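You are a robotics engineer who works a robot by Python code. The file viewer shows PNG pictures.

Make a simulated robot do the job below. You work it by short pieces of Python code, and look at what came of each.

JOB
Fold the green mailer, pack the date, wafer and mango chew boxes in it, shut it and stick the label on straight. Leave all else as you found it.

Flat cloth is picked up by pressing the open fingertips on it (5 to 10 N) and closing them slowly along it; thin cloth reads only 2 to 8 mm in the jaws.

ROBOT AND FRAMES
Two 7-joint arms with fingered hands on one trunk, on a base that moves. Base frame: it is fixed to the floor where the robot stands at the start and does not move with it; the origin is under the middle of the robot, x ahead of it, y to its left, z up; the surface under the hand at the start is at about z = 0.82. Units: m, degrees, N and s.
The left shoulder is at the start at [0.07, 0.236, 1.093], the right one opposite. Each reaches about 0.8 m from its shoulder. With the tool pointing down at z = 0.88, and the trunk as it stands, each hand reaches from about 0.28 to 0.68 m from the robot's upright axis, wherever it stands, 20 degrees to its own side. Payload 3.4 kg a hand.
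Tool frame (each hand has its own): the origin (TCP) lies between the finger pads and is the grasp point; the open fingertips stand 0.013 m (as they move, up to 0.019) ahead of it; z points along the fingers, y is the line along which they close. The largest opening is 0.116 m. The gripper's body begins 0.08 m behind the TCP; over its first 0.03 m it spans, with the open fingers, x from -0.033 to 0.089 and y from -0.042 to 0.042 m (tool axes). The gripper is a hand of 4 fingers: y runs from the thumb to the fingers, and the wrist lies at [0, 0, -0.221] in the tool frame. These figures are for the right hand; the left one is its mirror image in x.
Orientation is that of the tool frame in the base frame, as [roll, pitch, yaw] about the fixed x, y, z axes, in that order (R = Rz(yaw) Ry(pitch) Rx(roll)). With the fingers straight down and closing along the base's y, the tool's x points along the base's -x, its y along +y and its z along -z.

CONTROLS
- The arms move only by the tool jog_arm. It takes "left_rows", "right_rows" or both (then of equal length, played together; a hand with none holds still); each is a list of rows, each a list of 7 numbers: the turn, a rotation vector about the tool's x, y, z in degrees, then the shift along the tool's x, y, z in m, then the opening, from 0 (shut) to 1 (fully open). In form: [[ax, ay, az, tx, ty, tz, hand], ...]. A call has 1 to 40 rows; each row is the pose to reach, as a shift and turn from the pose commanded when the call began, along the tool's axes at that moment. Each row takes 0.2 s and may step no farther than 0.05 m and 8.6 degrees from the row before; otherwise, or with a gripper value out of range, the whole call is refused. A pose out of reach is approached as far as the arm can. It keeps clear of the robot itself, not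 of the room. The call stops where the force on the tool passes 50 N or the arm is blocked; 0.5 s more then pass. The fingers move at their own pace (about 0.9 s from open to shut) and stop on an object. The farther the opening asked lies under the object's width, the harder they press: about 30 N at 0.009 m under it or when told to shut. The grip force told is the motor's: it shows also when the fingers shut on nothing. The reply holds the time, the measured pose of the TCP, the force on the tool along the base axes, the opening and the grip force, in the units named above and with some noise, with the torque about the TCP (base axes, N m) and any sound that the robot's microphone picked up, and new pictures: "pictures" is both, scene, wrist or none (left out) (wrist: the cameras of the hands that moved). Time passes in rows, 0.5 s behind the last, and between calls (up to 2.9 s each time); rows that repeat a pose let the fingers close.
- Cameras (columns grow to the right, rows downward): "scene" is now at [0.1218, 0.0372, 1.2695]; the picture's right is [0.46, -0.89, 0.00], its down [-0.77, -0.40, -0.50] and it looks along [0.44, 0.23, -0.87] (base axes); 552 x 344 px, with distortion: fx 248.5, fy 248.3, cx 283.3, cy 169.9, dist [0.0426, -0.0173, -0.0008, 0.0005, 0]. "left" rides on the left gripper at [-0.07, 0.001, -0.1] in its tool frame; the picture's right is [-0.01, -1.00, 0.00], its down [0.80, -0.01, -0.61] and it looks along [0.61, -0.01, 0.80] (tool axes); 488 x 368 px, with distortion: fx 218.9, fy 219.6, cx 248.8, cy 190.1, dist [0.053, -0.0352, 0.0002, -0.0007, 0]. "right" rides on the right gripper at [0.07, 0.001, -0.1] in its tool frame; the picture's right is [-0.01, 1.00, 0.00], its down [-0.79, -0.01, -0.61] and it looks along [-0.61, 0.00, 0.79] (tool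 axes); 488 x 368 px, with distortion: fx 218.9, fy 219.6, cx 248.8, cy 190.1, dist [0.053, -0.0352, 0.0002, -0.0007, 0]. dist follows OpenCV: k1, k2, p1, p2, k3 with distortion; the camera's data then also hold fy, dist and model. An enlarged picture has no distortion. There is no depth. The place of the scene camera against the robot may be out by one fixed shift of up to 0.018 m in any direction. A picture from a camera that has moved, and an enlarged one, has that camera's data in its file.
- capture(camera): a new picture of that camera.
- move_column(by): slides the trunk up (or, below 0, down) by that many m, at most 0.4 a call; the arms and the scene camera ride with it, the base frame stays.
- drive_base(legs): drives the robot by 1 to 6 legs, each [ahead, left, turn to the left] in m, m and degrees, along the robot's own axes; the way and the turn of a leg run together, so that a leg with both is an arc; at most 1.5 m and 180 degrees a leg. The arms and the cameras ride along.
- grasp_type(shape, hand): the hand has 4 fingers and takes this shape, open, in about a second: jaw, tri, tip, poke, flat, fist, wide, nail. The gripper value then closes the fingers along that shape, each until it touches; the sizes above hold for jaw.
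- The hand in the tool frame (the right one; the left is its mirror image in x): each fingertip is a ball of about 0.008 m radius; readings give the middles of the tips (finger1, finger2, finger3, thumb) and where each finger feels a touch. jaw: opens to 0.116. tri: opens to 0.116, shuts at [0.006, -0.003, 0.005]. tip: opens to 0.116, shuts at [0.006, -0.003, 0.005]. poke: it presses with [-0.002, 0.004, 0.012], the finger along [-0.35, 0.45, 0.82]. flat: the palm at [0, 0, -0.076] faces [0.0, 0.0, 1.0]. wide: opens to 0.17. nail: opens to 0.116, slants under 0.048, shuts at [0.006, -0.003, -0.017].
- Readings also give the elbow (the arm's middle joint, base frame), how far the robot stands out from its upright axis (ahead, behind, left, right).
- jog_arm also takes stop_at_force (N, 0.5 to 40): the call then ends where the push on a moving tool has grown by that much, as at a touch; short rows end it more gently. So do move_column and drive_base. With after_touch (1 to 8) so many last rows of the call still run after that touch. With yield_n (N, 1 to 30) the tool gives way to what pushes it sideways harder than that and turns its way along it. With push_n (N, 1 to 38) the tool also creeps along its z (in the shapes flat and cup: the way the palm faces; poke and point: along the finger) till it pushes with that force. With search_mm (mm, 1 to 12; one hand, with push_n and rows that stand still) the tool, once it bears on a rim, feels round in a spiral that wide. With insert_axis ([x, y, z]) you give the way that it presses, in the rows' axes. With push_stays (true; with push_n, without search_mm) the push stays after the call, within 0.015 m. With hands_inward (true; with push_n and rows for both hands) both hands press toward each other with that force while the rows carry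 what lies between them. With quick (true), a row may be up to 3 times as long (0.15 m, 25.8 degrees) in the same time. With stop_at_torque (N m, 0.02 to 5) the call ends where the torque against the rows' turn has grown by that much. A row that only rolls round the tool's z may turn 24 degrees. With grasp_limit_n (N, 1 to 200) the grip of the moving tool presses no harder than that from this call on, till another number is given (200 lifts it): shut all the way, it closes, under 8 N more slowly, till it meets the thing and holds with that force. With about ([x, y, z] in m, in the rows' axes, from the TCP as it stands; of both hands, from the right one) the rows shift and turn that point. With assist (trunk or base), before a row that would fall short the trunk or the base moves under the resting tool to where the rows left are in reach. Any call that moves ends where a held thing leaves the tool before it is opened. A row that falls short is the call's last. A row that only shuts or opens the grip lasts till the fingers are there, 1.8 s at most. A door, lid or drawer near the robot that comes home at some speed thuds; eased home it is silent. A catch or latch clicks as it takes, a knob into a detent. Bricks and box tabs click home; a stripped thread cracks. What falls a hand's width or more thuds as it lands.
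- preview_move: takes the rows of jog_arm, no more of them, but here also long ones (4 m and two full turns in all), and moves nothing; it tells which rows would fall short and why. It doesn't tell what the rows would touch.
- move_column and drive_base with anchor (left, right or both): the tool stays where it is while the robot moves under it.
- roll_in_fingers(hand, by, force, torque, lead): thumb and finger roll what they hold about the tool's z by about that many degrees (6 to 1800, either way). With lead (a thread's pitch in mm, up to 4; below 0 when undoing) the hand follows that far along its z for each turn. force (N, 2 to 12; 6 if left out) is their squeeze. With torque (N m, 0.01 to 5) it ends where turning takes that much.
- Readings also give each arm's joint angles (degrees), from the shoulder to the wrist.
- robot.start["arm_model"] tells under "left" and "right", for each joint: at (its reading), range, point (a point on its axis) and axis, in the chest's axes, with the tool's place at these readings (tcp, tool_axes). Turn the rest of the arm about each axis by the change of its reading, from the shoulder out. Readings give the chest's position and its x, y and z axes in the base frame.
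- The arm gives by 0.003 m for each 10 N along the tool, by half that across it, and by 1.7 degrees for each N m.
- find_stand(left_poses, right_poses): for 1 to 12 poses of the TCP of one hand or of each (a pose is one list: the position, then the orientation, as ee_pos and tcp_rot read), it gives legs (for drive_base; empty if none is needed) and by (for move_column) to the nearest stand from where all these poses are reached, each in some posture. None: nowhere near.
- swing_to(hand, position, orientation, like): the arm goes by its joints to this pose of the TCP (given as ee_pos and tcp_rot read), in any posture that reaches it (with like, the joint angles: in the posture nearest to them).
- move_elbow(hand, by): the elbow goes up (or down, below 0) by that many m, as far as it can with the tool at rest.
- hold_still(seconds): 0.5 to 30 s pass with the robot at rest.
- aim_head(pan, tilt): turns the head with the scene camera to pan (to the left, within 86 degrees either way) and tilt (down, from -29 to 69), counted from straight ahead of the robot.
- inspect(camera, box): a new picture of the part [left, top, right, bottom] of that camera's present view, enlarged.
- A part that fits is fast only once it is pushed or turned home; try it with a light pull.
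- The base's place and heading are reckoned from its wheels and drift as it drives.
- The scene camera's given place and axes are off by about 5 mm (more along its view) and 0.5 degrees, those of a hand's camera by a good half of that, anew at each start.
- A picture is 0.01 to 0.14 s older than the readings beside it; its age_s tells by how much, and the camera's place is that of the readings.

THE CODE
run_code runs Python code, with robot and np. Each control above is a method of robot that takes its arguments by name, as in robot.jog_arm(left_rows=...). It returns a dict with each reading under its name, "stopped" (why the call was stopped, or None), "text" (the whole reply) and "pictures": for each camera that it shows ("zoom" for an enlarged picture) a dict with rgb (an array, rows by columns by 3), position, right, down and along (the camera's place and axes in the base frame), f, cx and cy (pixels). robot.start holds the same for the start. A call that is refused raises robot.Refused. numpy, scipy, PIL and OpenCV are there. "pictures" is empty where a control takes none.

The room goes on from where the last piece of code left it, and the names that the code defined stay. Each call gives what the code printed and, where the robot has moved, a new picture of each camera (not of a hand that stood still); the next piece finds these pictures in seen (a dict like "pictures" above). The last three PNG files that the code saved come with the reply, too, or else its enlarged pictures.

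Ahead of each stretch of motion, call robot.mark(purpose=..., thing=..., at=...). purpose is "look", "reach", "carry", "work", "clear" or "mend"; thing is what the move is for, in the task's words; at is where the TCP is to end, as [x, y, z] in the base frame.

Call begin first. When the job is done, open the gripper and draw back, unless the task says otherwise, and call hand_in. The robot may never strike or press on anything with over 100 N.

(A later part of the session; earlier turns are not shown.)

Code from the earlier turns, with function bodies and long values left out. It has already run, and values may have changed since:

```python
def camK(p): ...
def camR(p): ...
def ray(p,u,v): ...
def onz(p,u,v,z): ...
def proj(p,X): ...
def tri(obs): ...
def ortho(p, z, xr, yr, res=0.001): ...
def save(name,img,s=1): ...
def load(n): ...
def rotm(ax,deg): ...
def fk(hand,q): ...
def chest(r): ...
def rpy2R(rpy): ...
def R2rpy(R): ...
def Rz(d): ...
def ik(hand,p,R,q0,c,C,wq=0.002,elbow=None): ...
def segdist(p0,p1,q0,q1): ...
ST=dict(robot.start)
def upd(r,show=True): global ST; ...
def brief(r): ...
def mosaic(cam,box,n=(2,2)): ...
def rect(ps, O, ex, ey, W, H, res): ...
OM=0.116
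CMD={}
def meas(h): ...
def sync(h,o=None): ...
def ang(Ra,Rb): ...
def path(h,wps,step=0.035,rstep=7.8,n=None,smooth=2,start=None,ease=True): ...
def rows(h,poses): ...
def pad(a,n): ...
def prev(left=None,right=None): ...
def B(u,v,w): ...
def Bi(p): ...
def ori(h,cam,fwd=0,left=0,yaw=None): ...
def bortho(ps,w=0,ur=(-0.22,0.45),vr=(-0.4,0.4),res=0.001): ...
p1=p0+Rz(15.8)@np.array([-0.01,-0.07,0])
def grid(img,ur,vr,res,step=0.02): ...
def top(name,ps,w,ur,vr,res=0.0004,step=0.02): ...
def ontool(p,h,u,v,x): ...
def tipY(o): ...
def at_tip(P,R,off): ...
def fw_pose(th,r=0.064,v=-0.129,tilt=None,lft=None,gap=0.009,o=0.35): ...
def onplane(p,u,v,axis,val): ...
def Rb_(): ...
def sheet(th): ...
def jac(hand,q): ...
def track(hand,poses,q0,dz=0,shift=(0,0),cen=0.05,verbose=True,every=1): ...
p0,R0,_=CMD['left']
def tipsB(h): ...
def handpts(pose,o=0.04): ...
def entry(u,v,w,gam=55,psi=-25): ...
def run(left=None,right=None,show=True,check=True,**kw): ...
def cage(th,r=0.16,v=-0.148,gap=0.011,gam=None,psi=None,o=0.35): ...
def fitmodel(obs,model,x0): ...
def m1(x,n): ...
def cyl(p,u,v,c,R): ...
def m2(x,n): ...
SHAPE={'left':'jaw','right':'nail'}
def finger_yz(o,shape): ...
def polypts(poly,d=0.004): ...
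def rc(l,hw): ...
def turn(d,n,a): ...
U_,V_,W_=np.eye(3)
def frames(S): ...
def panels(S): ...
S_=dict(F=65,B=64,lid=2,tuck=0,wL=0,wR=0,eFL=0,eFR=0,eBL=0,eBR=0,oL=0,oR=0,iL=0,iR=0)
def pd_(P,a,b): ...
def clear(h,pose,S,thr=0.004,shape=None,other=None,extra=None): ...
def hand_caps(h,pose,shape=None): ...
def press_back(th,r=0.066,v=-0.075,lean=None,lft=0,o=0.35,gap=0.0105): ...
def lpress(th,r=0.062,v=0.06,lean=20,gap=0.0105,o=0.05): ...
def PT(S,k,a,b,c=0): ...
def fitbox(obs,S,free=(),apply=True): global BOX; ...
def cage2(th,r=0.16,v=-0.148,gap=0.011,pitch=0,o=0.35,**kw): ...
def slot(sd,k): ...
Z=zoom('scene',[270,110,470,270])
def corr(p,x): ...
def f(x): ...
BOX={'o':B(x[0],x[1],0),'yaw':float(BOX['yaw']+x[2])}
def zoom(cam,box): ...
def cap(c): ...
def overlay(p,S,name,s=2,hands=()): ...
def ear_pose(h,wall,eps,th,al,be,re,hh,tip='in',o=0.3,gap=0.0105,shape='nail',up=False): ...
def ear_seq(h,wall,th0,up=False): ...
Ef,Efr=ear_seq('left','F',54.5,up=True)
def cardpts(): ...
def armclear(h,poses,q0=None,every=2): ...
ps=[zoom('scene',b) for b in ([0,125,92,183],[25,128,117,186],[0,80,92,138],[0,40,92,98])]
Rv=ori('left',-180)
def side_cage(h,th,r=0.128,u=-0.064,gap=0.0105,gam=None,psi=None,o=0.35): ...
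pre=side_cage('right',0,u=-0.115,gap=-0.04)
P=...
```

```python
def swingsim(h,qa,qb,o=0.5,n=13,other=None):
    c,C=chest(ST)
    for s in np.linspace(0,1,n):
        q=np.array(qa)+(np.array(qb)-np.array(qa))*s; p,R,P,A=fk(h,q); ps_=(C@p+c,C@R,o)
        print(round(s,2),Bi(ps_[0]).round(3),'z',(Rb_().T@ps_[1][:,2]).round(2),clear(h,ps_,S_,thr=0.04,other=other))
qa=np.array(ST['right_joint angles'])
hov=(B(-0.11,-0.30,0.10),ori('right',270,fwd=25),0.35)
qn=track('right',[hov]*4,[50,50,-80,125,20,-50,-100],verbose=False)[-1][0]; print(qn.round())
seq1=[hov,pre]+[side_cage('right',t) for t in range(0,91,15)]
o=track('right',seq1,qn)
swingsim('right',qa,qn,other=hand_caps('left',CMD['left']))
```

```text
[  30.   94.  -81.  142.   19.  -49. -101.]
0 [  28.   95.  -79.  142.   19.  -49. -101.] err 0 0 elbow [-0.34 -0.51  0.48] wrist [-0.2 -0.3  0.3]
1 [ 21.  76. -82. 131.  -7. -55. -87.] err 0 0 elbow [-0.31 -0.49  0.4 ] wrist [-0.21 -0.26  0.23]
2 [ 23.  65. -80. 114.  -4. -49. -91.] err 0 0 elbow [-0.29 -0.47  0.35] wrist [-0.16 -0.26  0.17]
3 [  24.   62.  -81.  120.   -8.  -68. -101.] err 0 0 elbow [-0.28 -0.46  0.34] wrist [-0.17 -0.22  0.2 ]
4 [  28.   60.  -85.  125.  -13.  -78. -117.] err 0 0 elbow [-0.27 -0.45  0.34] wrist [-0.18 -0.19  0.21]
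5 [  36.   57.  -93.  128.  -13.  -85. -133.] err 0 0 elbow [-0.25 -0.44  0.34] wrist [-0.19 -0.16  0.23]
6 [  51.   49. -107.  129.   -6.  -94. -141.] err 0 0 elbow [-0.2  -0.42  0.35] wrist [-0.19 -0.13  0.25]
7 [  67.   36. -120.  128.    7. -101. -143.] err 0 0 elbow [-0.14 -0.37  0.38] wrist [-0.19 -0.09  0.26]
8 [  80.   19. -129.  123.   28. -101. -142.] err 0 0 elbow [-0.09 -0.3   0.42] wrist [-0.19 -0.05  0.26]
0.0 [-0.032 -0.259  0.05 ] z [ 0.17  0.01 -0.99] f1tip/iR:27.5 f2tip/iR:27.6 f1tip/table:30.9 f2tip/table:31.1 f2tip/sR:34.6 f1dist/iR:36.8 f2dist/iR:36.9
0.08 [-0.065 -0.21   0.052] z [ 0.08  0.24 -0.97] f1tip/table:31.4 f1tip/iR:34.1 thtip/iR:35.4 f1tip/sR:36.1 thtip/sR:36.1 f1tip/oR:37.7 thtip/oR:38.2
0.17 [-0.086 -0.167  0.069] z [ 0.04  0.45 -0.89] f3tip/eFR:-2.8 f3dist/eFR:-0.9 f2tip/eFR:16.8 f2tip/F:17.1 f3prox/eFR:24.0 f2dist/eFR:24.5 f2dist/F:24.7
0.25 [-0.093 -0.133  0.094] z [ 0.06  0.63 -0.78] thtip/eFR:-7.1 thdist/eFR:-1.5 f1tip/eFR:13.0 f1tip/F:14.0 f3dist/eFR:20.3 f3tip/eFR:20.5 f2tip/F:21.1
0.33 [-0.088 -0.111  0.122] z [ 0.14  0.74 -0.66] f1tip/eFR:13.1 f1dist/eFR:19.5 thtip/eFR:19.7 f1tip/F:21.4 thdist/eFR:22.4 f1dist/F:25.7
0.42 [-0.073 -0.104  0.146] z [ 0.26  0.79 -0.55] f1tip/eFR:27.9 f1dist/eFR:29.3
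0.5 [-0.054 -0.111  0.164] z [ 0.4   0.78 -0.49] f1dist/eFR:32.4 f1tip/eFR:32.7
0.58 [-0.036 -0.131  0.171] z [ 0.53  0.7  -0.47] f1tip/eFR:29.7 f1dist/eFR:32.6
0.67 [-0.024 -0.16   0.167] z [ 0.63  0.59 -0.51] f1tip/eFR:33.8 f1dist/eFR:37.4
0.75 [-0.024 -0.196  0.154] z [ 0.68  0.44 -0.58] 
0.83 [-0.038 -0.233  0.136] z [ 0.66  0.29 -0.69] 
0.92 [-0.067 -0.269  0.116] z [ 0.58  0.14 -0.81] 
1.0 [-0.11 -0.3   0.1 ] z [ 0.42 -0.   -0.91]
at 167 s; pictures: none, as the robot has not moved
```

```python
st=(B(-0.05,-0.34,0.125),ori('right',270,fwd=10),0.35)
qs=track('right',path('right',[st]),qa,verbose=False)[-1][0]; print(qs.round())
hov=(B(-0.105,-0.30,0.095),ori('right',270,fwd=25),0.35)
qn=track('right',[hov]*4,[50,75,-100,135,20,-50,-100],verbose=False)[-1][0]; print(qn.round())
swingsim('right',qs,qn,other=hand_caps('left',CMD['left']))
r=prev(right=path('right',[st]))
```

```text
[  59.   88.  -87.  125. -115.   61.   45.]
[  35.   93.  -86.  140.   19.  -49. -102.]
0.0 [-0.05  -0.34   0.125] z [ 0.17 -0.   -0.98] 
0.08 [-0.065 -0.285  0.124] z [ 0.15  0.23 -0.96] 
0.17 [-0.073 -0.236  0.134] z [ 0.15  0.44 -0.89] 
0.25 [-0.074 -0.197  0.153] z [ 0.19  0.6  -0.78] 
0.33 [-0.066 -0.171  0.173] z [ 0.26  0.7  -0.66] 
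0.42 [-0.053 -0.158  0.191] z [ 0.36  0.74 -0.56] 
0.5 [-0.036 -0.159  0.202] z [ 0.48  0.73 -0.49] 
0.58 [-0.021 -0.171  0.203] z [ 0.59  0.66 -0.47] 
0.67 [-0.012 -0.192  0.193] z [ 0.67  0.55 -0.5 ] 
0.75 [-0.014 -0.219  0.174] z [ 0.71  0.41 -0.58] 
0.83 [-0.029 -0.248  0.148] z [ 0.68  0.26 -0.68] 
0.92 [-0.06  -0.276  0.12 ] z [ 0.58  0.12 -0.8 ] 
1.0 [-0.105 -0.3    0.095] z [ 0.42 -0.   -0.91] 
5 rows: every row is in reach
right fingertips at the last pose, as now bent (base frame): [[0.361, -0.358, 0.942], [0.35, -0.322, 0.942], [0.425, -0.298, 0.956], [0.436, -0.334, 0.955]]
at 167 s; pictures: scene
```

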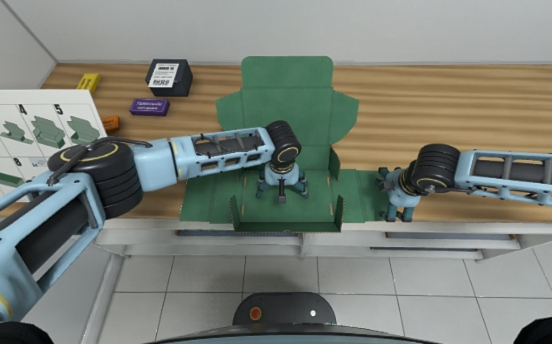

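```python
r=run(right=path('right',[st]),show=False)
r=upd(robot.swing_to(hand='right',position=hov[0].tolist(),orientation=R2rpy(hov[1]).tolist(),like=qn.tolist())); sync('right',0.35)
r=run(right=path('right',[pre],step=0.025),show=False)
p0,R0,_=CMD['left']; p1=p0+Rb_()@[-0.018,0,0]
robot.mark(purpose='work', thing='green mailer: draw it over the counter edge', at=p1.tolist())
r=run(left=[CMD['left']]*2+path('left',[(p1,None,None)],step=0.006),push_n=9,push_stays=True)
ps=mosaic('right',[100,0,400,300],(2,2)); top('a.png',ps,0.003,(-0.16,0.1),(-0.32,-0.1))
Z=zoom('scene',[150,110,430,250]); overlay(Z,S_,'b.png',2)
```

```text
t=171.8 stopped=None
 left: p=[0.3453, 0.0258, 0.8331] rpy=[179.9, 0.0, 17.9] F=[-1.1, 0.8, 8.7] M=[0.02, 0.02, -0.03] open=0.1162 grip=0.0 q=[57.3, 10.3, -92.0, 72.1, 60.8, -73.4, -24.0] elb=[0.135, 0.2247, 1.157]
 right: p=[0.3283, -0.3066, 0.9148] rpy=[-154.9, 0.2, -71.9] F=[0.5, -1.6, 0.0] M=[-0.02, 0.02, 0.03] open=0.0405 grip=0.2 q=[50.1, 93.1, -101.2, 140.0, 18.5, -48.7, -102.6] elb=[0.1641, -0.5715, 1.2904]
 left_still pressing with: 8
 left_touch: [[-0.0187, 0.0662, 0.0111], [0.0189, 0.066, 0.0103], [0.0194, -0.0666, 0.0107], [-0.0177, -0.066, 0.0106]]
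t=175.0 stopped=None
 left: p=[0.3297, 0.0221, 0.8342] rpy=[179.9, -0.2, 17.9] F=[3.6, 1.4, 9.0] M=[-0.01, -0.02, 0.02] open=0.1153 grip=0.0 q=[56.5, 12.1, -92.7, 76.9, 59.1, -74.0, -20.6] elb=[0.1283, 0.2318, 1.1534]
 right: p=[0.338, -0.2632, 0.8637] rpy=[-145.0, -0.2, -72.3] F=[0.3, 0.4, 0.3] M=[-0.01, -0.04, -0.01] open=0.0405 grip=0.0 q=[42.4, 75.9, -104.8, 130.2, -8.3, -55.2, -81.1] elb=[0.207, -0.5431, 1.2303]
 left_still pressing with: 9
 left_touch: [[-0.019, 0.0667, 0.0105], [0.0189, 0.0652, 0.0108], [0.019, -0.0654, 0.0107], [-0.0194, -0.0658, 0.0107]]
 left joints allow a turn about the tool's z of: [150.0, -220.0]
  err left [0.5 0.2 2.7] 0.0
at 175 s; pictures: scene, right, left, a.png, b.png
```

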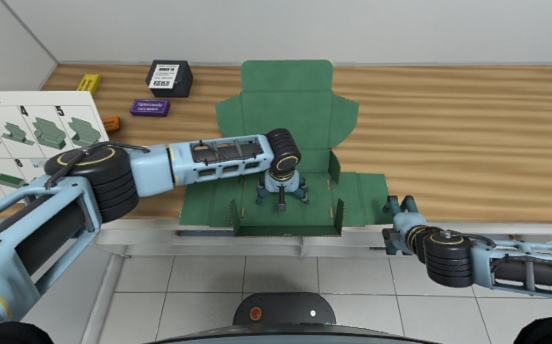

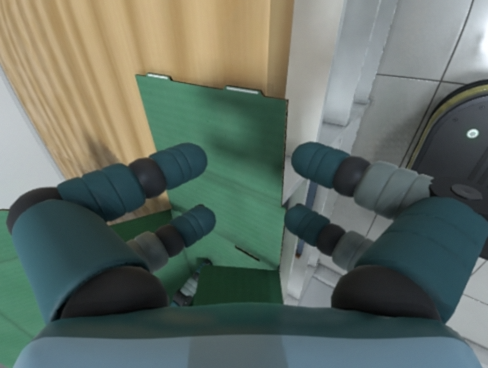

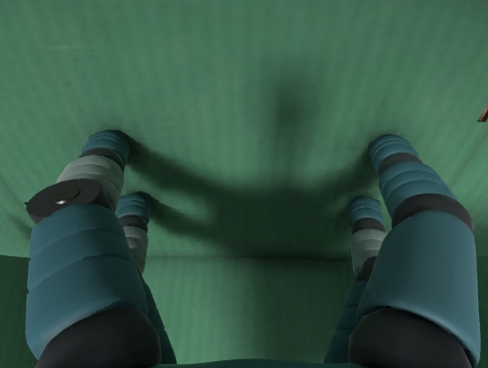

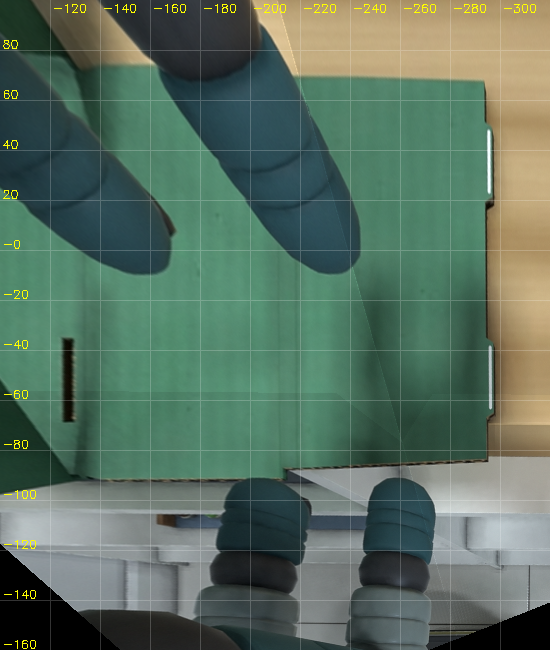

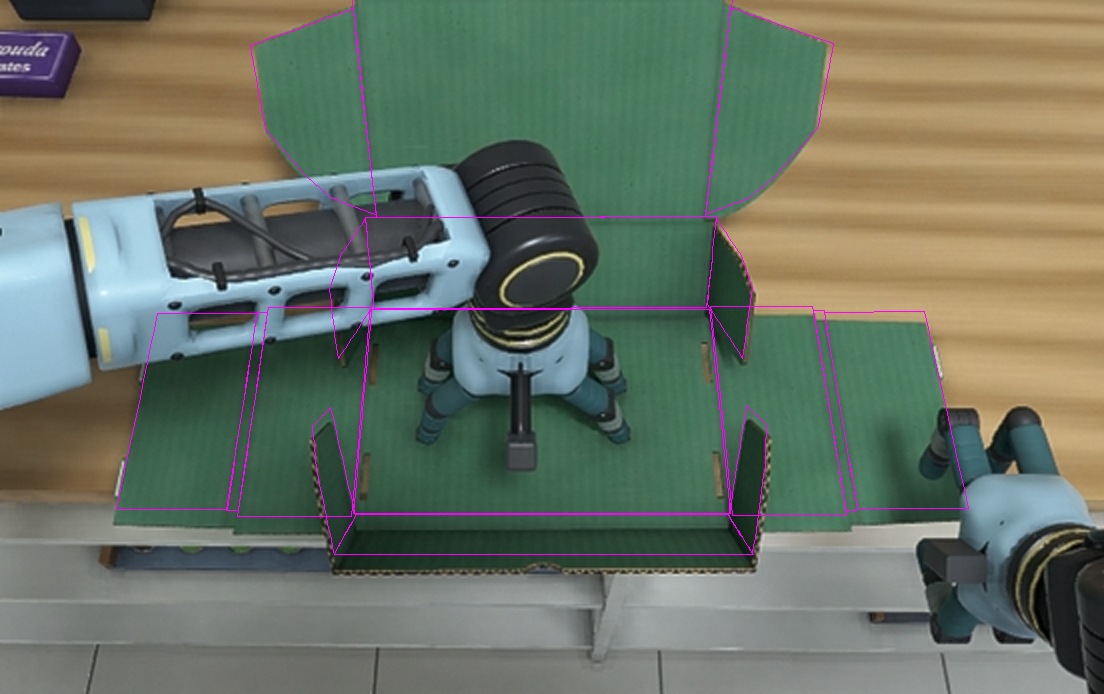

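```python
BOX={'o':B(-0.0095,-0.001,0),'yaw':BOX['yaw']}
def side_cage(h,th,r=0.128,u=None,gap=0.0105,gam=None,psi=None,o=0.35):
    sv=1 if h=='left' else -1; d,n=turn(sv*V_,W_,th)
    gam=np.interp(th,[0,20,60,90],[55,48,25,3]) if gam is None else gam
    psi=np.interp(th,[0,15,50,90],[0,3,26,42]) if psi is None else psi
    u=np.interp(th,[0,7,20],[-0.0705,-0.0705,-0.060]) if u is None else u
    g=np.radians(gam); s=np.radians(psi)
    u2=np.cos(s)*U_-np.sin(s)*d; cam=np.cos(s)*d+np.sin(s)*U_
    z=np.cos(g)*u2-np.sin(g)*n; x=cam*(1 if h=='right' else -1); y=np.cross(z,x); R=Rb_()@np.array([x,y,z]).T
    sy=-np.sign(y@n); t=finger_yz(o,'nail')[2]
    return (at_tip(B(*(np.array([u+0.019*np.sin(s)*0.6,sv*0.130,0.002])+r*d-gap*n)),R,[0,sy*t[0],t[1]]),R,o)
oth=hand_caps('left',CMD['left'])
for t in (0,10,20,35,50,65,78,88): print(t,clear('right',side_cage('right',t),dict(S_,oR=t,eFR=max(80,t),eBR=max(80,t)),other=oth))
H=[side_cage('right',0,u=-0.094,gap=-0.01),side_cage('right',0,u=-0.092,gap=0.012),side_cage('right',0,gap=0.0125)]
P=path('right',H+[side_cage('right',t) for t in (4,8,14,20,28,36,45)],step=0.012)
P2=path('right',[side_cage('right',t) for t in (55,65,75,87)],step=0.016,start=P[-1]); prev(right=P+P2)
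r=run(left=[CMD['left']]*4,push_n=18,push_stays=True,show=False)
robot.mark(purpose='work', thing='green mailer: fold up the right side wall', at=P2[-1][0].tolist())
r=run(right=P)
```

```text
0 f1prox/table:-16.8 f2prox/table:-16.8 f1dist/table:-16.6 f2dist/table:-16.6 f1tip/table:-16.5 f2tip/table:-16.5 f1dist/iR:0.8
10 f2prox/table:-0.5 f1dist/iR:0.1 f2dist/iR:0.5 f2tip/iR:1.1 f1tip/iR:1.2 f2dist/table:1.8 f2tip/table:2.6
20 f2dist/iR:0.6 f1dist/iR:0.8 f1tip/iR:1.0 f2tip/iR:1.0
35 f1tip/iR:1.1 f2tip/iR:1.1 f2dist/iR:2.5 f1dist/iR:2.6
50 f1tip/iR:1.2 f2tip/iR:1.2
65 f1tip/iR:1.2 f2tip/iR:1.2
78 f1tip/iR:1.1 f2tip/iR:1.1
88 f2tip/iR:1.0 f1tip/iR:1.1
25 rows: every row is in reach
right fingertips at the last pose, as now bent (base frame): [[0.338, -0.148, 0.963], [0.314, -0.155, 0.935], [0.301, -0.104, 0.934], [0.325, -0.096, 0.963]]
t=179.9 stopped=None
 left: p=[0.3287, 0.02, 0.8336] rpy=[179.9, -0.1, 17.9] F=[1.4, -1.0, 19.5] M=[0.02, 0.07, 0.03] open=0.116 grip=0.0 q=[56.4, 11.8, -92.6, 76.3, 59.3, -73.9, -20.9] elb=[0.13, 0.2302, 1.1541]
 right: p=[0.3658, -0.2062, 0.9077] rpy=[-144.9, -40.8, -41.7] F=[0.5, -0.1, -1.1] M=[0.03, -0.07, 0.01] open=0.0404 grip=0.1 q=[50.4, 57.3, -112.9, 128.6, -17.4, -84.5, -120.3] elb=[0.2582, -0.4806, 1.1873]
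 left_still pressing with: 18
 left_touch: [[-0.0191, 0.0659, 0.0115], [0.0189, 0.0658, 0.0109], [0.0196, -0.0657, 0.0108], [-0.0189, -0.0652, 0.0115]]
 right_touch: [None, [-0.0191, 0.0213, -0.0185], None, None]
 right joints allow a turn about the tool's z of: [360.0, -70.0]
  err right [ 0.8 -2.1  1.1] 0.3
at 180 s; pictures: scene, right
```

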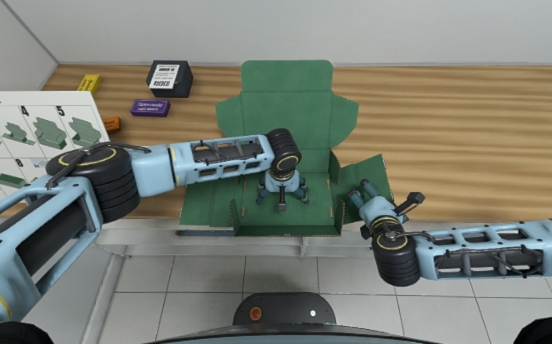

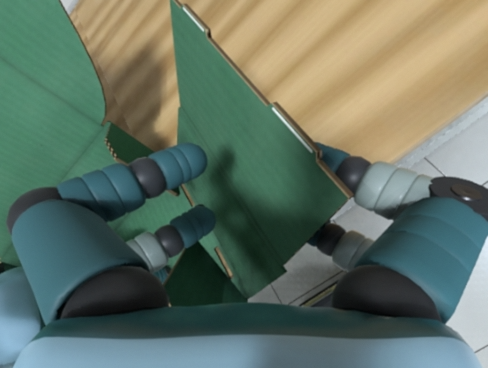

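```python
r=run(right=P2)
Z=zoom('scene',[220,110,420,260]); overlay(Z,dict(S_,oR=85,eFR=88,eBR=88),'a.png',2); save('b.png',cap('right')['rgb'],1.5)
r=run(right=path('right',[side_cage('right',t) for t in (72,56,40)],step=0.025))
```

```text
t=182.1 stopped=None
 left: p=[0.3286, 0.0198, 0.8334] rpy=[179.9, -0.2, 17.9] F=[2.6, 0.1, 17.9] M=[0.1, -0.02, 0.06] open=0.1158 grip=0.0 q=[56.5, 11.9, -92.6, 76.6, 59.1, -74.1, -20.6] elb=[0.1282, 0.2284, 1.1522]
 right: p=[0.3315, -0.1218, 0.9371] rpy=[179.3, -49.0, 14.1] F=[-0.1, -0.4, 0.3] M=[0.0, 0.03, 0.03] open=0.0405 grip=0.1 q=[60.4, 42.6, -116.8, 132.4, -5.5, -92.8, -157.4] elb=[0.2991, -0.4143, 1.1868]
 left_still pressing with: 18
 left_touch: [[-0.0191, 0.0653, 0.0111], [0.0193, 0.0663, 0.0113], [0.0183, -0.0656, 0.0122], [-0.0187, -0.066, 0.0112]]
 right_touch: [None, [-0.0189, 0.0196, -0.0164], None, None]
 right joints allow a turn about the tool's z of: [360.0, -50.0]
  err right [ 2.2  0.1 -1.5] 0.4
t=184.1 stopped=None
 left: p=[0.3287, 0.0196, 0.8336] rpy=[179.9, -0.2, 17.8] F=[2.0, -1.3, 16.9] M=[0.11, 0.05, 0.01] open=0.1159 grip=0.0 q=[56.5, 11.8, -92.6, 76.6, 59.1, -74.1, -20.7] elb=[0.1282, 0.2284, 1.1522]
 right: p=[0.3695, -0.2135, 0.8984] rpy=[-142.2, -37.3, -47.6] F=[0.4, 0.3, -0.1] M=[-0.01, -0.02, 0.01] open=0.0405 grip=0.1 q=[49.2, 58.2, -111.5, 127.5, -16.7, -82.9, -114.9] elb=[0.2533, -0.4856, 1.1869]
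 left_still pressing with: 18
 left_touch: [[-0.0187, 0.0663, 0.0112], [0.0194, 0.0668, 0.0112], [0.0199, -0.0671, 0.0112], [-0.0182, -0.0661, 0.0111]]
 right joints allow a turn about the tool's z of: [360.0, -80.0]
  err right [ 1.2 -1.  -0.5] 0.3
at 184 s; pictures: scene, right, a.png, b.png
```

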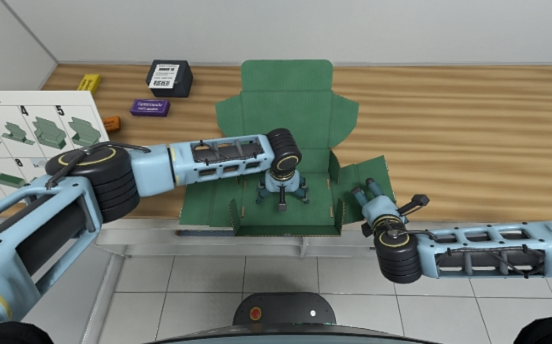

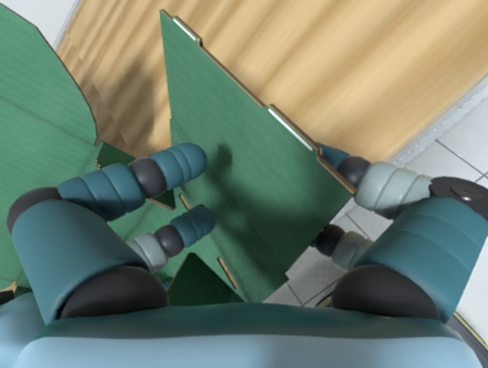

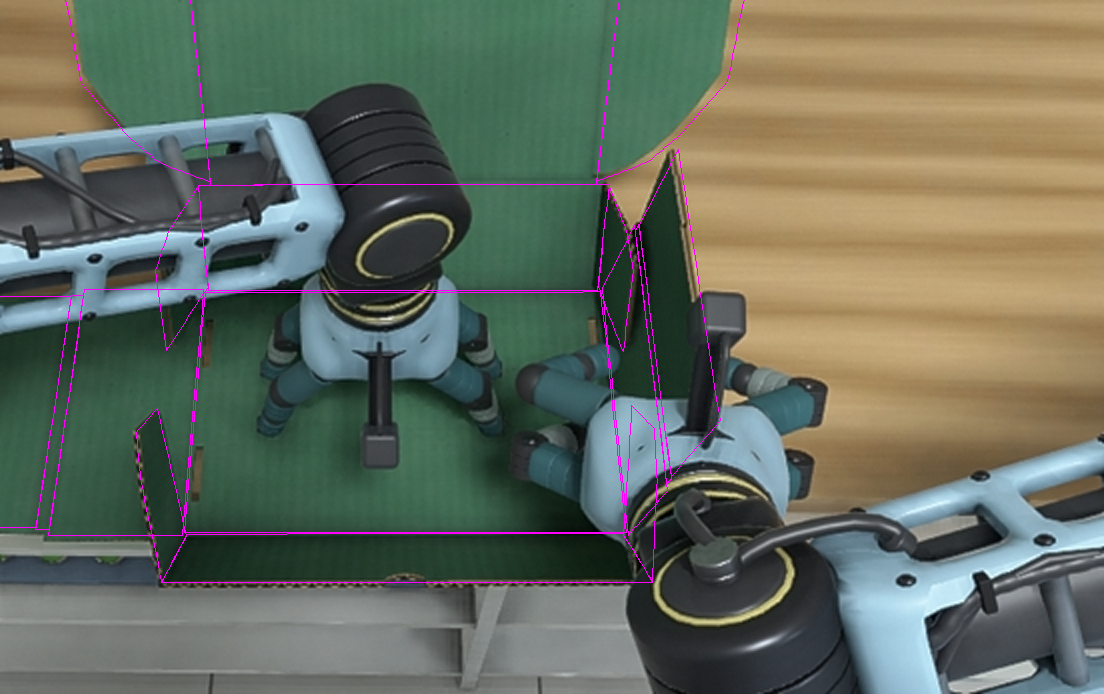

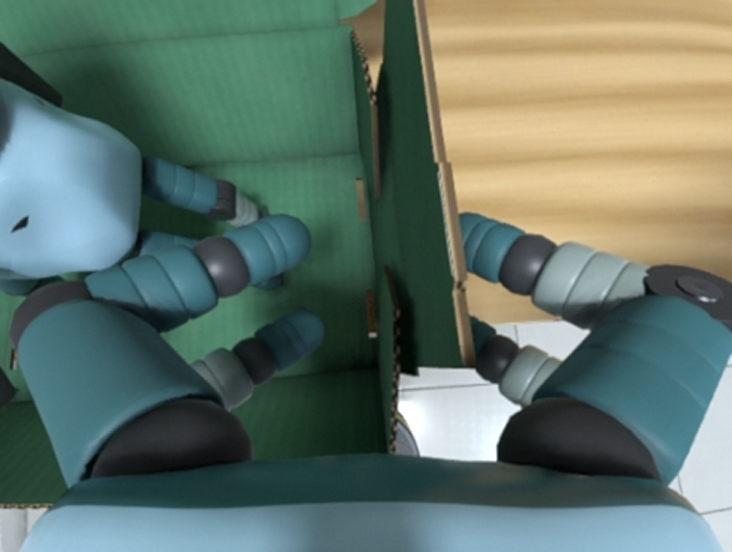

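```python
S_.update(oR=42)
def solve_open(yw,fr):
    os_=np.linspace(0,1,201); ys=[(lambda m,k,t:t[0]*(1-fr)+k[0]*fr)(*finger_yz(o,'jaw')) for o in os_]
    return float(np.interp(yw,ys,os_))
def ears_hold(h,cF,cB,v=0.138,fr=0.28,tilt=76):
    """cF,cB: (u,w) of the two lower fingers' axes where they cross the ears"""
    sv=1 if h=='left' else -1; cF=np.array([cF[0],0,cF[1]]); cB=np.array([cB[0],0,cB[1]])
    e=(cB-cF); yw=np.linalg.norm(e)/2; e/=2*yw; upv=np.cross(e,V_); t=np.radians(tilt)
    z=-sv*V_*np.sin(t)-upv*np.cos(t); cam=upv*np.sin(t)-sv*V_*np.cos(t); k=1 if h=='right' else -1
    x=cam*k; R=Rb_()@np.array([x,np.cross(z,x),z]).T
    o=solve_open(yw,fr); m,kn,tp=finger_yz(o,'jaw'); zc=tp[1]*(1-fr)+kn[1]*fr
    return (at_tip(B(*((cF+cB)/2+[0,sv*v,0])),R,[-k*0.019,0,zc]),R,o)
def fpos(sg,delta,pol=52.5,Rf=0.1012):
    a=np.radians(pol+delta); return (sg*(0.081-Rf*np.cos(a)),0.002+Rf*np.sin(a))
def roll_pose(h,th,phi,tau,d,rho=0.056,gapB=0.0105,fwd=9,du=-0.003):
    """B (inner finger pair) on the inner wall, the other pair d away from it; tau: tilt of the tool, wrist outward"""
    sv=1 if h=='left' else -1; dd,n=turn(sv*V_,W_,th); C=np.array([du,sv*0.130,0.002])+0.078*dd
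    p1=min(phi,90)*0.7+max(phi-90,0)*0.3; d1,n1=turn(dd,n,p1); C=C+0.008*d1; d2,n2=turn(dd,n,phi)
    Bc=C+rho*d2-gapB*n2; o=float(np.clip((d-0.016)/OM,0,1))
    R=ori(h,180,fwd=fwd,left=-sv*tau)
    sy=np.sign(R[:,1]@(Rb_()@(-sv*V_*np.cos(np.radians(tau))+W_*np.sin(np.radians(tau)))))
    return (at_tip(B(*Bc),R,[0,sy*d/2,0.005]),R,o)
SHAPE['right']='jaw'
for th,phi,tau,d,g in [(42,0,62,0.036,0.03),(42,0,62,0.036,0.017),(55,0,60,0.036,0.013),(70,0,56,0.038,0.0115),(89,0,50,0.042,0.0115),(90,20,42,0.05,0.0115),(90,45,30,0.062,0.0115),(90,70,21,0.078,0.0115),(90,90,17,0.085,0.0115),(90,110,8,0.085,0.0105),(90,135,0,0.071,0.0105),(90,160,-8,0.05,0.0105),(90,178,-8,0.031,0.0105)]:
    x_=roll_pose('right',th,phi,tau,d,gapB=g); dl=0 if th>60 else 25
    print(th,phi,Bi(x_[0]).round(3),round(x_[2],2),clear('right',x_,dict(S_,oR=th,iR=phi,F=89-dl,B=89-dl,eFR=max(th,80),eBR=max(th,80),wR=8)))
for dl in (30,20,10,3,0):
    x_=ears_hold('left',fpos(-1,dl),fpos(1,dl)); print(dl,Bi(x_[0]).round(3),round(x_[2],2),clear('left',x_,dict(S_,F=90-dl,B=90-dl,eFL=80,eBL=80)))
```

```text
42 0 [-0.004 -0.268  0.061] 0.17 
42 0 [-0.004 -0.26   0.071] 0.17 f1dist/iR:-3.3 f2dist/iR:0.1
55 0 [-0.004 -0.235  0.098] 0.17 f1dist/iR:-2.7 f2dist/iR:0.7 f1tip/iR:2.3
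70 0 [-0.004 -0.204  0.119] 0.19 f1dist/iR:-0.2 f1tip/iR:0.4 f2dist/iR:3.2 f2tip/iR:3.9
89 0 [-0.004 -0.161  0.131] 0.22 f1tip/iR:-0.0 f1dist/iR:2.3
90 20 [-0.004 -0.142  0.131] 0.29 f1tip/iR:-1.0
90 45 [-0.004 -0.124  0.123] 0.4 f1tip/iR:-2.0 f2tip/iR:3.7
90 70 [-0.004 -0.113  0.106] 0.53 f1tip/iR:-2.6 f2tip/iR:3.3
90 90 [-0.004 -0.109  0.087] 0.59 f1tip/iR:-2.6 f2tip/iR:2.9
90 110 [-0.004 -0.109  0.073] 0.59 f1tip/iR:-2.8 f2tip/iR:2.3
90 135 [-0.004 -0.111  0.055] 0.47 f1tip/iR:-1.6 f2tip/iR:2.6
90 160 [-0.004 -0.117  0.04 ] 0.29 f1tip/iR:-0.4 f2tip/iR:2.5 f3tip/oR:2.8 thtip/oR:3.6
90 178 [-0.004 -0.124  0.032] 0.13 f1tip/iR:0.6 f3tip/oR:0.6 thtip/oR:1.2 f2tip/iR:1.6 f3tip/eBR:3.6
30 [-0.     0.125  0.119] 1.0 f2dist/eBL:-0.2 f3dist/eFL:-0.2
20 [0.    0.125 0.115] 0.68 f2dist/eBL:-0.0 f3dist/eFL:-0.0
10 [-0.     0.127  0.109] 0.34 f2dist/eBL:0.2 f3dist/eFL:0.2
3 [-0.     0.127  0.102] 0.13 f2dist/eBL:0.3 f3dist/eFL:0.3
0 [-0.     0.128  0.099] 0.05 f2dist/eBL:0.3 f3dist/eFL:0.3
at 184 s; pictures: none, as the robot has not moved
```

```python
p,R,o=CMD['right']; Rt=Rb_()
Ra=path('right',[(p+Rt@[-0.04,-0.012,0.004],R,0.38),(B(-0.10,-0.32,0.095),ori('right',240,fwd=22,left=42),0.38)],step=0.03)
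r0=roll_pose('right',42,0,62,0.036,gapB=0.024)
Rb2=path('right',[(B(-0.04,-0.325,0.07),ori('right',195,fwd=12,left=58),0.3),(r0[0]+Rt@[0,-0.025,0],r0[1],r0[2]),r0],step=0.025,start=(Ra[-1][0],Ra[-1][1],1.0))
for x_ in Ra: print(Bi(x_[0]).round(3),clear('right',x_,S_,shape='nail'))
print(clear('right',(Ra[-1][0],Ra[-1][1],1.0),S_))
for x_ in Rb2: print(Bi(x_[0]).round(3),clear('right',x_,S_))
l0=ears_hold('left',(-0.0715,0.122),(0.0565,0.122))
La=path('left',[(B(-0.005,0.015,0.06),None,0.85),(B(-0.005,0.03,0.125),ori('left',-160,left=-12),0.85),(B(-0.008,0.09,0.15),ori('left',-115,left=-48),0.95),l0],step=0.03)
for x_ in La: print(Bi(x_[0]).round(3),clear('left',x_,S_,thr=0.008))
armclear('left',La)
r=prev(La,Ra+Rb2)
r=prev(right=Ra[::2]+Rb2[::2]+path('right',[roll_pose('right',*a) for a in [(89,0,50,0.042),(90,90,17,0.085),(90,178,-8,0.031)]],start=r0))
```

```text
[-0.042 -0.224  0.08 ] 
[-0.069 -0.232  0.083] 
[-0.072 -0.238  0.084] 
[-0.074 -0.244  0.085] thtip/iR:0.8
[-0.076 -0.25   0.085] thtip/iR:0.9
[-0.078 -0.256  0.086] 
[-0.08  -0.263  0.087] f3tip/iR:1.0
[-0.082 -0.269  0.088] f3tip/iR:-2.8
[-0.084 -0.275  0.089] f3tip/iR:2.8
[-0.086 -0.281  0.09 ] 
[-0.088 -0.287  0.09 ] 
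[-0.091 -0.293  0.091] 
[-0.093 -0.299  0.092] 
[-0.095 -0.305  0.093] 
[-0.097 -0.311  0.094] 
[-0.099 -0.317  0.095] 
[-0.1   -0.32   0.095] 

[-0.096 -0.32   0.093] 
[-0.087 -0.321  0.09 ] 
[-0.078 -0.322  0.086] 
[-0.069 -0.323  0.082] 
[-0.061 -0.323  0.079] 
[-0.052 -0.324  0.075] 
[-0.043 -0.325  0.071] 
[-0.029 -0.314  0.069] 
[-0.012 -0.297  0.067] 
[-0.004 -0.277  0.066] 
[-0.004 -0.264  0.066] f1dist/iR:3.3
[0.001 0.014 0.022] f3tip/base:6.2 thtip/base:6.2 f1tip/base:6.6 f2tip/base:6.6
[-0.004  0.015  0.052] 
[-0.005  0.019  0.075] 
[-0.005  0.024  0.097] 
[-0.005  0.029  0.119] 
[-0.005  0.036  0.127] 
[-0.006  0.044  0.131] 
[-0.006  0.052  0.134] 
[-0.007  0.06   0.138] 
[-0.007  0.068  0.141] 
[-0.007  0.077  0.144] 
[-0.008  0.085  0.148] 
[-0.008  0.092  0.149] 
[-0.008  0.1    0.147] 
[-0.008  0.107  0.144] 
[-0.008  0.114  0.142] 
[-0.008  0.121  0.14 ] 
[-0.008  0.125  0.138] 
card clearance [249, 239, 237, 240, 226, 202, 165, 119, 81, 73]
28 rows: right hand would fall short: row 18, 19, 20, 21, 22 (row 18: joint 3, 7 at its end (1 is at the shoulder); short by 0.004 m and 3.0 degrees; another posture of the arm reaches the last pose; with assist the robot looks for a place from which the rows are in reach)
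left fingertips at the last pose, as now bent (base frame): [[0.349, 0.135, 0.975], [0.346, 0.144, 0.938], [0.219, 0.104, 0.939], [0.223, 0.095, 0.975]]
right fingertips at the last pose, as now bent (base frame): [[0.387, -0.253, 0.915], [0.425, -0.247, 0.917], [0.432, -0.271, 0.871], [0.395, -0.278, 0.868]]
27 rows: every row is in reach
right fingertips at the last pose, as now bent (base frame): [[0.336, -0.094, 0.86], [0.372, -0.083, 0.866], [0.388, -0.132, 0.873], [0.352, -0.145, 0.867]]
at 184 s; pictures: scene
```

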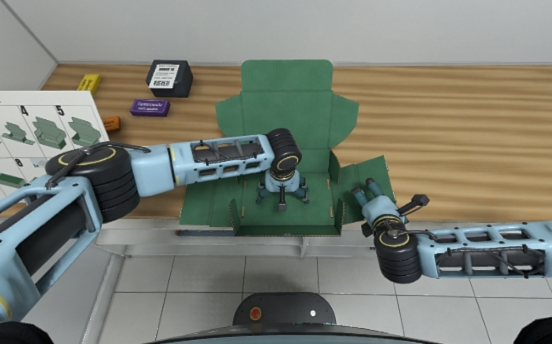

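```python
Ra=path('right',[(p+Rt@[-0.052,-0.008,0.004],R,0.38),(B(-0.10,-0.30,0.10),ori('right',275,fwd=15,left=25),0.38),(B(-0.075,-0.335,0.10),ori('right',235,fwd=3,left=25),0.38)],step=0.03)
Rb2=path('right',[(B(-0.03,-0.33,0.075),ori('right',195,fwd=4,left=50),0.3),(r0[0]+Rt@[0,-0.022,0],r0[1],r0[2]),r0],step=0.025,start=(Ra[-1][0],Ra[-1][1],1.0))
for x_ in Ra: print(Bi(x_[0]).round(3),clear('right',x_,S_,shape='nail'))
print(clear('right',(Ra[-1][0],Ra[-1][1],1.0),S_))
for x_ in Rb2: print(Bi(x_[0]).round(3),clear('right',x_,S_))
o=track('right',(Ra+Rb2)[::2],ST['right_joint angles'])
r=prev(La,Ra+Rb2)
```

```text
[-0.044 -0.222  0.08 ] 
[-0.073 -0.227  0.082] 
[-0.083 -0.234  0.084] 
[-0.085 -0.242  0.086] 
[-0.087 -0.25   0.088] thtip/iR:2.0
[-0.089 -0.259  0.09 ] 
[-0.091 -0.267  0.092] f3tip/iR:2.9
[-0.094 -0.275  0.094] f3tip/iR:3.0
[-0.096 -0.283  0.096] 
[-0.098 -0.291  0.098] 
[-0.1   -0.299  0.1  ] 
[-0.096 -0.306  0.1  ] 
[-0.091 -0.312  0.1  ] 
[-0.086 -0.319  0.1  ] 
[-0.082 -0.325  0.1  ] 
[-0.077 -0.332  0.1  ] 
[-0.075 -0.335  0.1  ] 

[-0.072 -0.335  0.098] 
[-0.064 -0.334  0.094] 
[-0.057 -0.333  0.09 ] 
[-0.05  -0.332  0.086] 
[-0.043 -0.331  0.082] 
[-0.036 -0.331  0.078] 
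[-0.029 -0.328  0.074] 
[-0.019 -0.312  0.071] 
[-0.009 -0.296  0.068] 
[-0.004 -0.276  0.066] 
[-0.004 -0.264  0.066] f1dist/iR:3.3
0 [  41.   61. -105.  129.  -21.  -83. -118.] err 0 0 elbow [-0.24 -0.45  0.36] wrist [-0.21 -0.18  0.22]
1 [  32.   68. -100.  136.  -23.  -80. -116.] err 0 0 elbow [-0.28 -0.47  0.37] wrist [-0.24 -0.2   0.23]
2 [  33.   79.  -94.  140.   -9.  -64. -112.] err 0 0 elbow [-0.3  -0.49  0.42] wrist [-0.22 -0.24  0.26]
3 [  34.   90.  -88.  140.   10.  -46. -112.] err 0 0 elbow [-0.32 -0.5   0.46] wrist [-0.2  -0.29  0.28]
4 [  31.   97.  -80.  135.   39.  -29. -126.] err 0 0 elbow [-0.34 -0.5   0.49] wrist [-0.18 -0.34  0.29]
5 [  17.  101.  -65.  127.   91.  -20. -164.] err 0 0 elbow [-0.34 -0.5   0.51] wrist [-0.16 -0.39  0.29]
6 [  24.   98.  -68.  122.   98.  -30. -156.] err 0 0 elbow [-0.34 -0.5   0.5 ] wrist [-0.13 -0.4   0.3 ]
7 [  27.   95.  -66.  116.  104.  -40. -147.] err 0 0 elbow [-0.33 -0.5   0.49] wrist [-0.11 -0.42  0.3 ]
8 [  28.   92.  -64.  111.  108.  -46. -140.] err 0 0 elbow [-0.32 -0.5   0.48] wrist [-0.09 -0.43  0.3 ]
9 [  27.   88.  -63.  103.  117.  -50. -140.] err 0 0 elbow [-0.31 -0.5   0.46] wrist [-0.07 -0.45  0.28]
10 [  22.   82.  -57.   93.  126.  -56. -138.] err 0 0 elbow [-0.3  -0.5   0.43] wrist [-0.06 -0.47  0.26]
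11 [  11.   74.  -43.   83.  130.  -63. -132.] err 0 0 elbow [-0.3  -0.49  0.4 ] wrist [-0.05 -0.49  0.23]
12 [   4.   62.  -28.   75.  126.  -70. -122.] err 0 0 elbow [-0.31 -0.46  0.35] wrist [-0.04 -0.49  0.2 ]
13 [   2.   51.  -19.   72.  121.  -73. -113.] err 0 0 elbow [-0.31 -0.44  0.31] wrist [-0.04 -0.47  0.17]
28 rows: every row is in reach
left fingertips at the last pose, as now bent (base frame): [[0.349, 0.135, 0.975], [0.346, 0.144, 0.938], [0.219, 0.104, 0.939], [0.223, 0.095, 0.975]]
right fingertips at the last pose, as now bent (base frame): [[0.387, -0.253, 0.915], [0.425, -0.247, 0.917], [0.432, -0.271, 0.871], [0.395, -0.278, 0.868]]
at 184 s; pictures: scene
```

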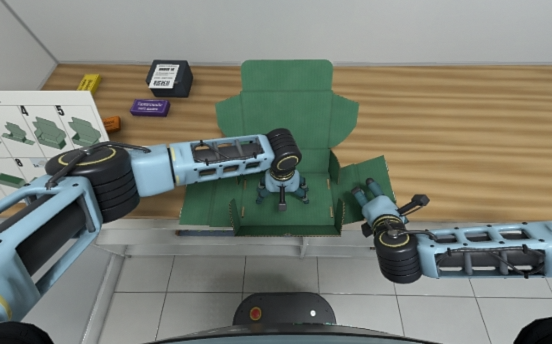

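```python
robot.mark(purpose='reach', thing='green mailer: right side wall and left ears', at=r0[0].tolist())
r=run(right=Ra,show=False)
r=upd(robot.grasp_type(shape='jaw',hand='right'),False); CMD['right']=(CMD['right'][0],CMD['right'][1],1.0)
Rb2=path('right',[(B(-0.03,-0.33,0.075),ori('right',195,fwd=4,left=50),0.3),(r0[0]+Rt@[0,-0.022,0],r0[1],r0[2]),r0],step=0.025,n=len(La))
r=run(La,Rb2)
LL=cap('left'); overlay(LL,S_,'a.png',2)
Z=zoom('scene',[180,120,400,260]); overlay(Z,S_,'b.png',2)
```

```text
t=190.1 stopped=stopped in row 4 (left hand): the held thing left the tool; the commanded pose is now the measured one
 left: p=[0.3223, 0.0207, 0.8614] rpy=[180.0, 0.0, 18.0] F=[-0.3, 0.7, -0.6] M=[-0.02, 0.02, 0.0] open=0.0858 grip=17.9 q=[57.9, 15.0, -90.7, 84.3, 59.5, -78.4, -17.9] elb=[0.1282, 0.2472, 1.1588]
 right: p=[0.367, -0.3355, 0.9186] rpy=[163.7, 22.3, -114.7] F=[-1.0, -0.4, -0.2] M=[-0.02, -0.03, -0.04] open=0.0946 grip=16.3 q=[54.5, 91.4, -90.2, 108.7, 111.2, -48.0, -139.9] elb=[0.1755, -0.5702, 1.2933]
 left joints allow a turn about the tool's z of: [160.0, -220.0]
 right joints allow a turn about the tool's z of: [310.0, -30.0]
 stopped in row 4 (left hand): the held thing left the tool; the commanded pose is now the measured one
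  err left [0. 0. 0.] 0.0
  err right [0. 0. 0.] 0.0
at 191 s; pictures: scene, right, left, a.png, b.png
```

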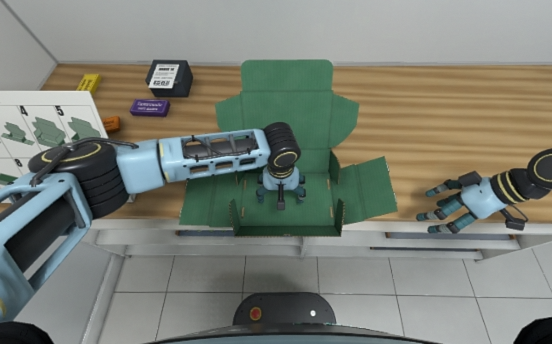

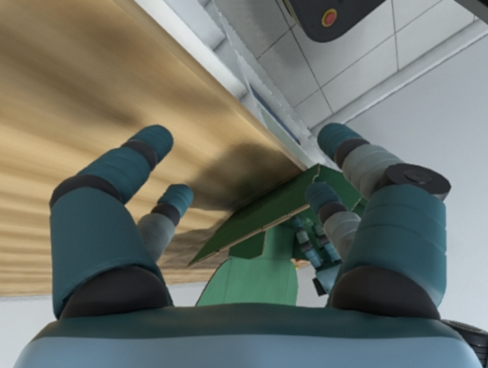

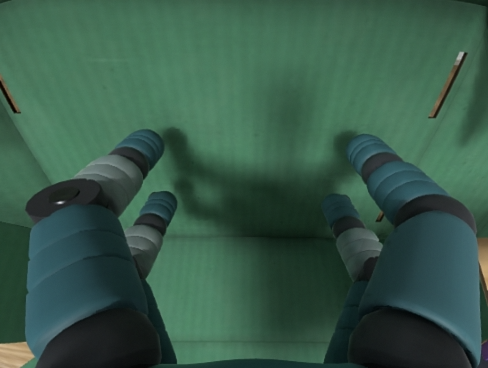

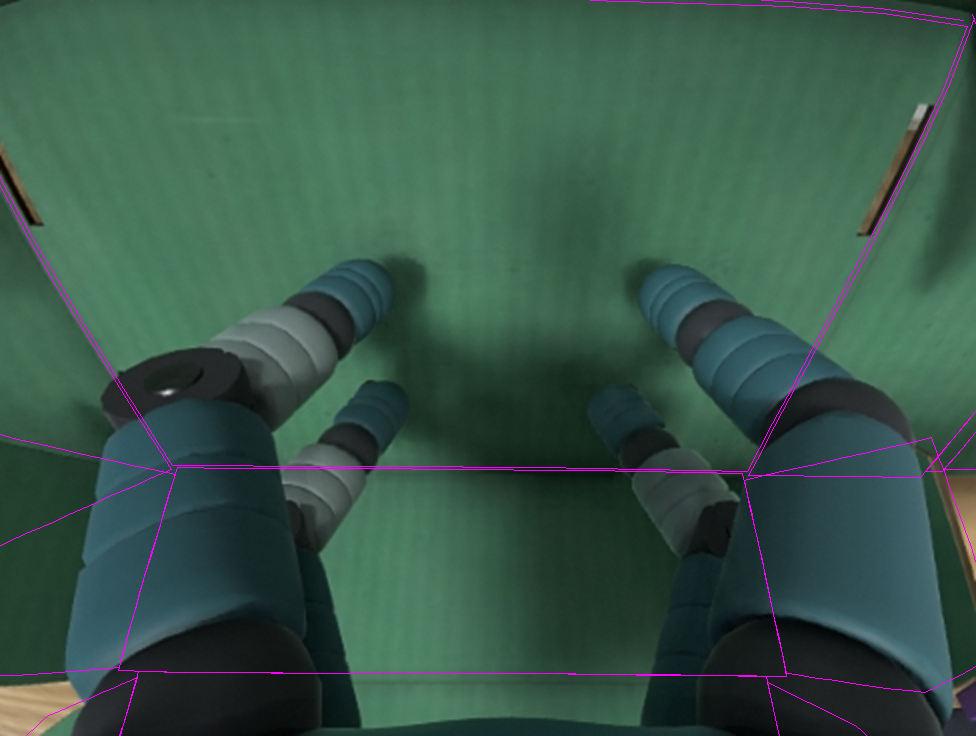

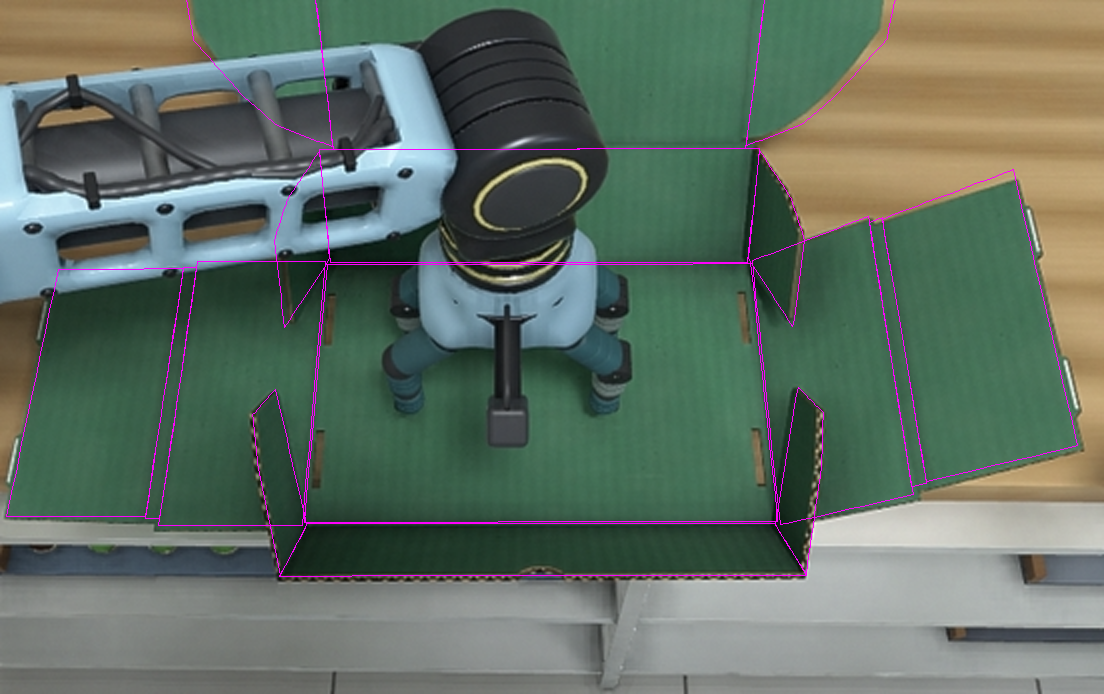

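```python
sync('left',0.8); sync('right',0.8)
La=path('left',[(B(-0.005,0.03,0.125),ori('left',-160,left=-12),0.85),(B(-0.008,0.09,0.15),ori('left',-115,left=-48),0.95),l0],step=0.03)
Rb2=path('right',[(B(-0.03,-0.33,0.075),ori('right',195,fwd=4,left=50),0.3),(r0[0]+Rt@[0,-0.022,0],r0[1],r0[2]),r0],step=0.025,n=len(La))
r=run(La,Rb2)
LL=cap('left'); overlay(LL,S_,'a.png',2)
Z=zoom('scene',[180,120,400,260]); overlay(Z,S_,'b.png',2)
```

```text
t=195.3 stopped=None
 left: p=[0.2832, 0.1222, 0.9581] rpy=[178.8, 76.0, 107.1] F=[0.1, -0.6, 0.4] M=[-0.03, -0.02, 0.0] open=0.113 grip=0.1 q=[19.2, 51.5, -47.6, 88.0, 137.3, -60.1, -15.9] elb=[-0.067, 0.3456, 1.1338]
 right: p=[0.4051, -0.2471, 0.8853] rpy=[118.0, 4.1, -169.9] F=[0.7, -0.3, 0.1] M=[-0.01, -0.01, -0.01] open=0.0204 grip=0.0 q=[32.1, 67.5, -74.0, 75.7, 157.6, -57.0, -128.8] elb=[0.2222, -0.5227, 1.1963]
 left joints allow a turn about the tool's z of: [170.0, -200.0]
 right joints allow a turn about the tool's z of: [300.0, -50.0]
  err left [-0.  -0.6 -0.2] 0.5
  err right [-1.2 -0.4 -0.3] 0.4
at 195 s; pictures: scene, right, left, a.png, b.png
```

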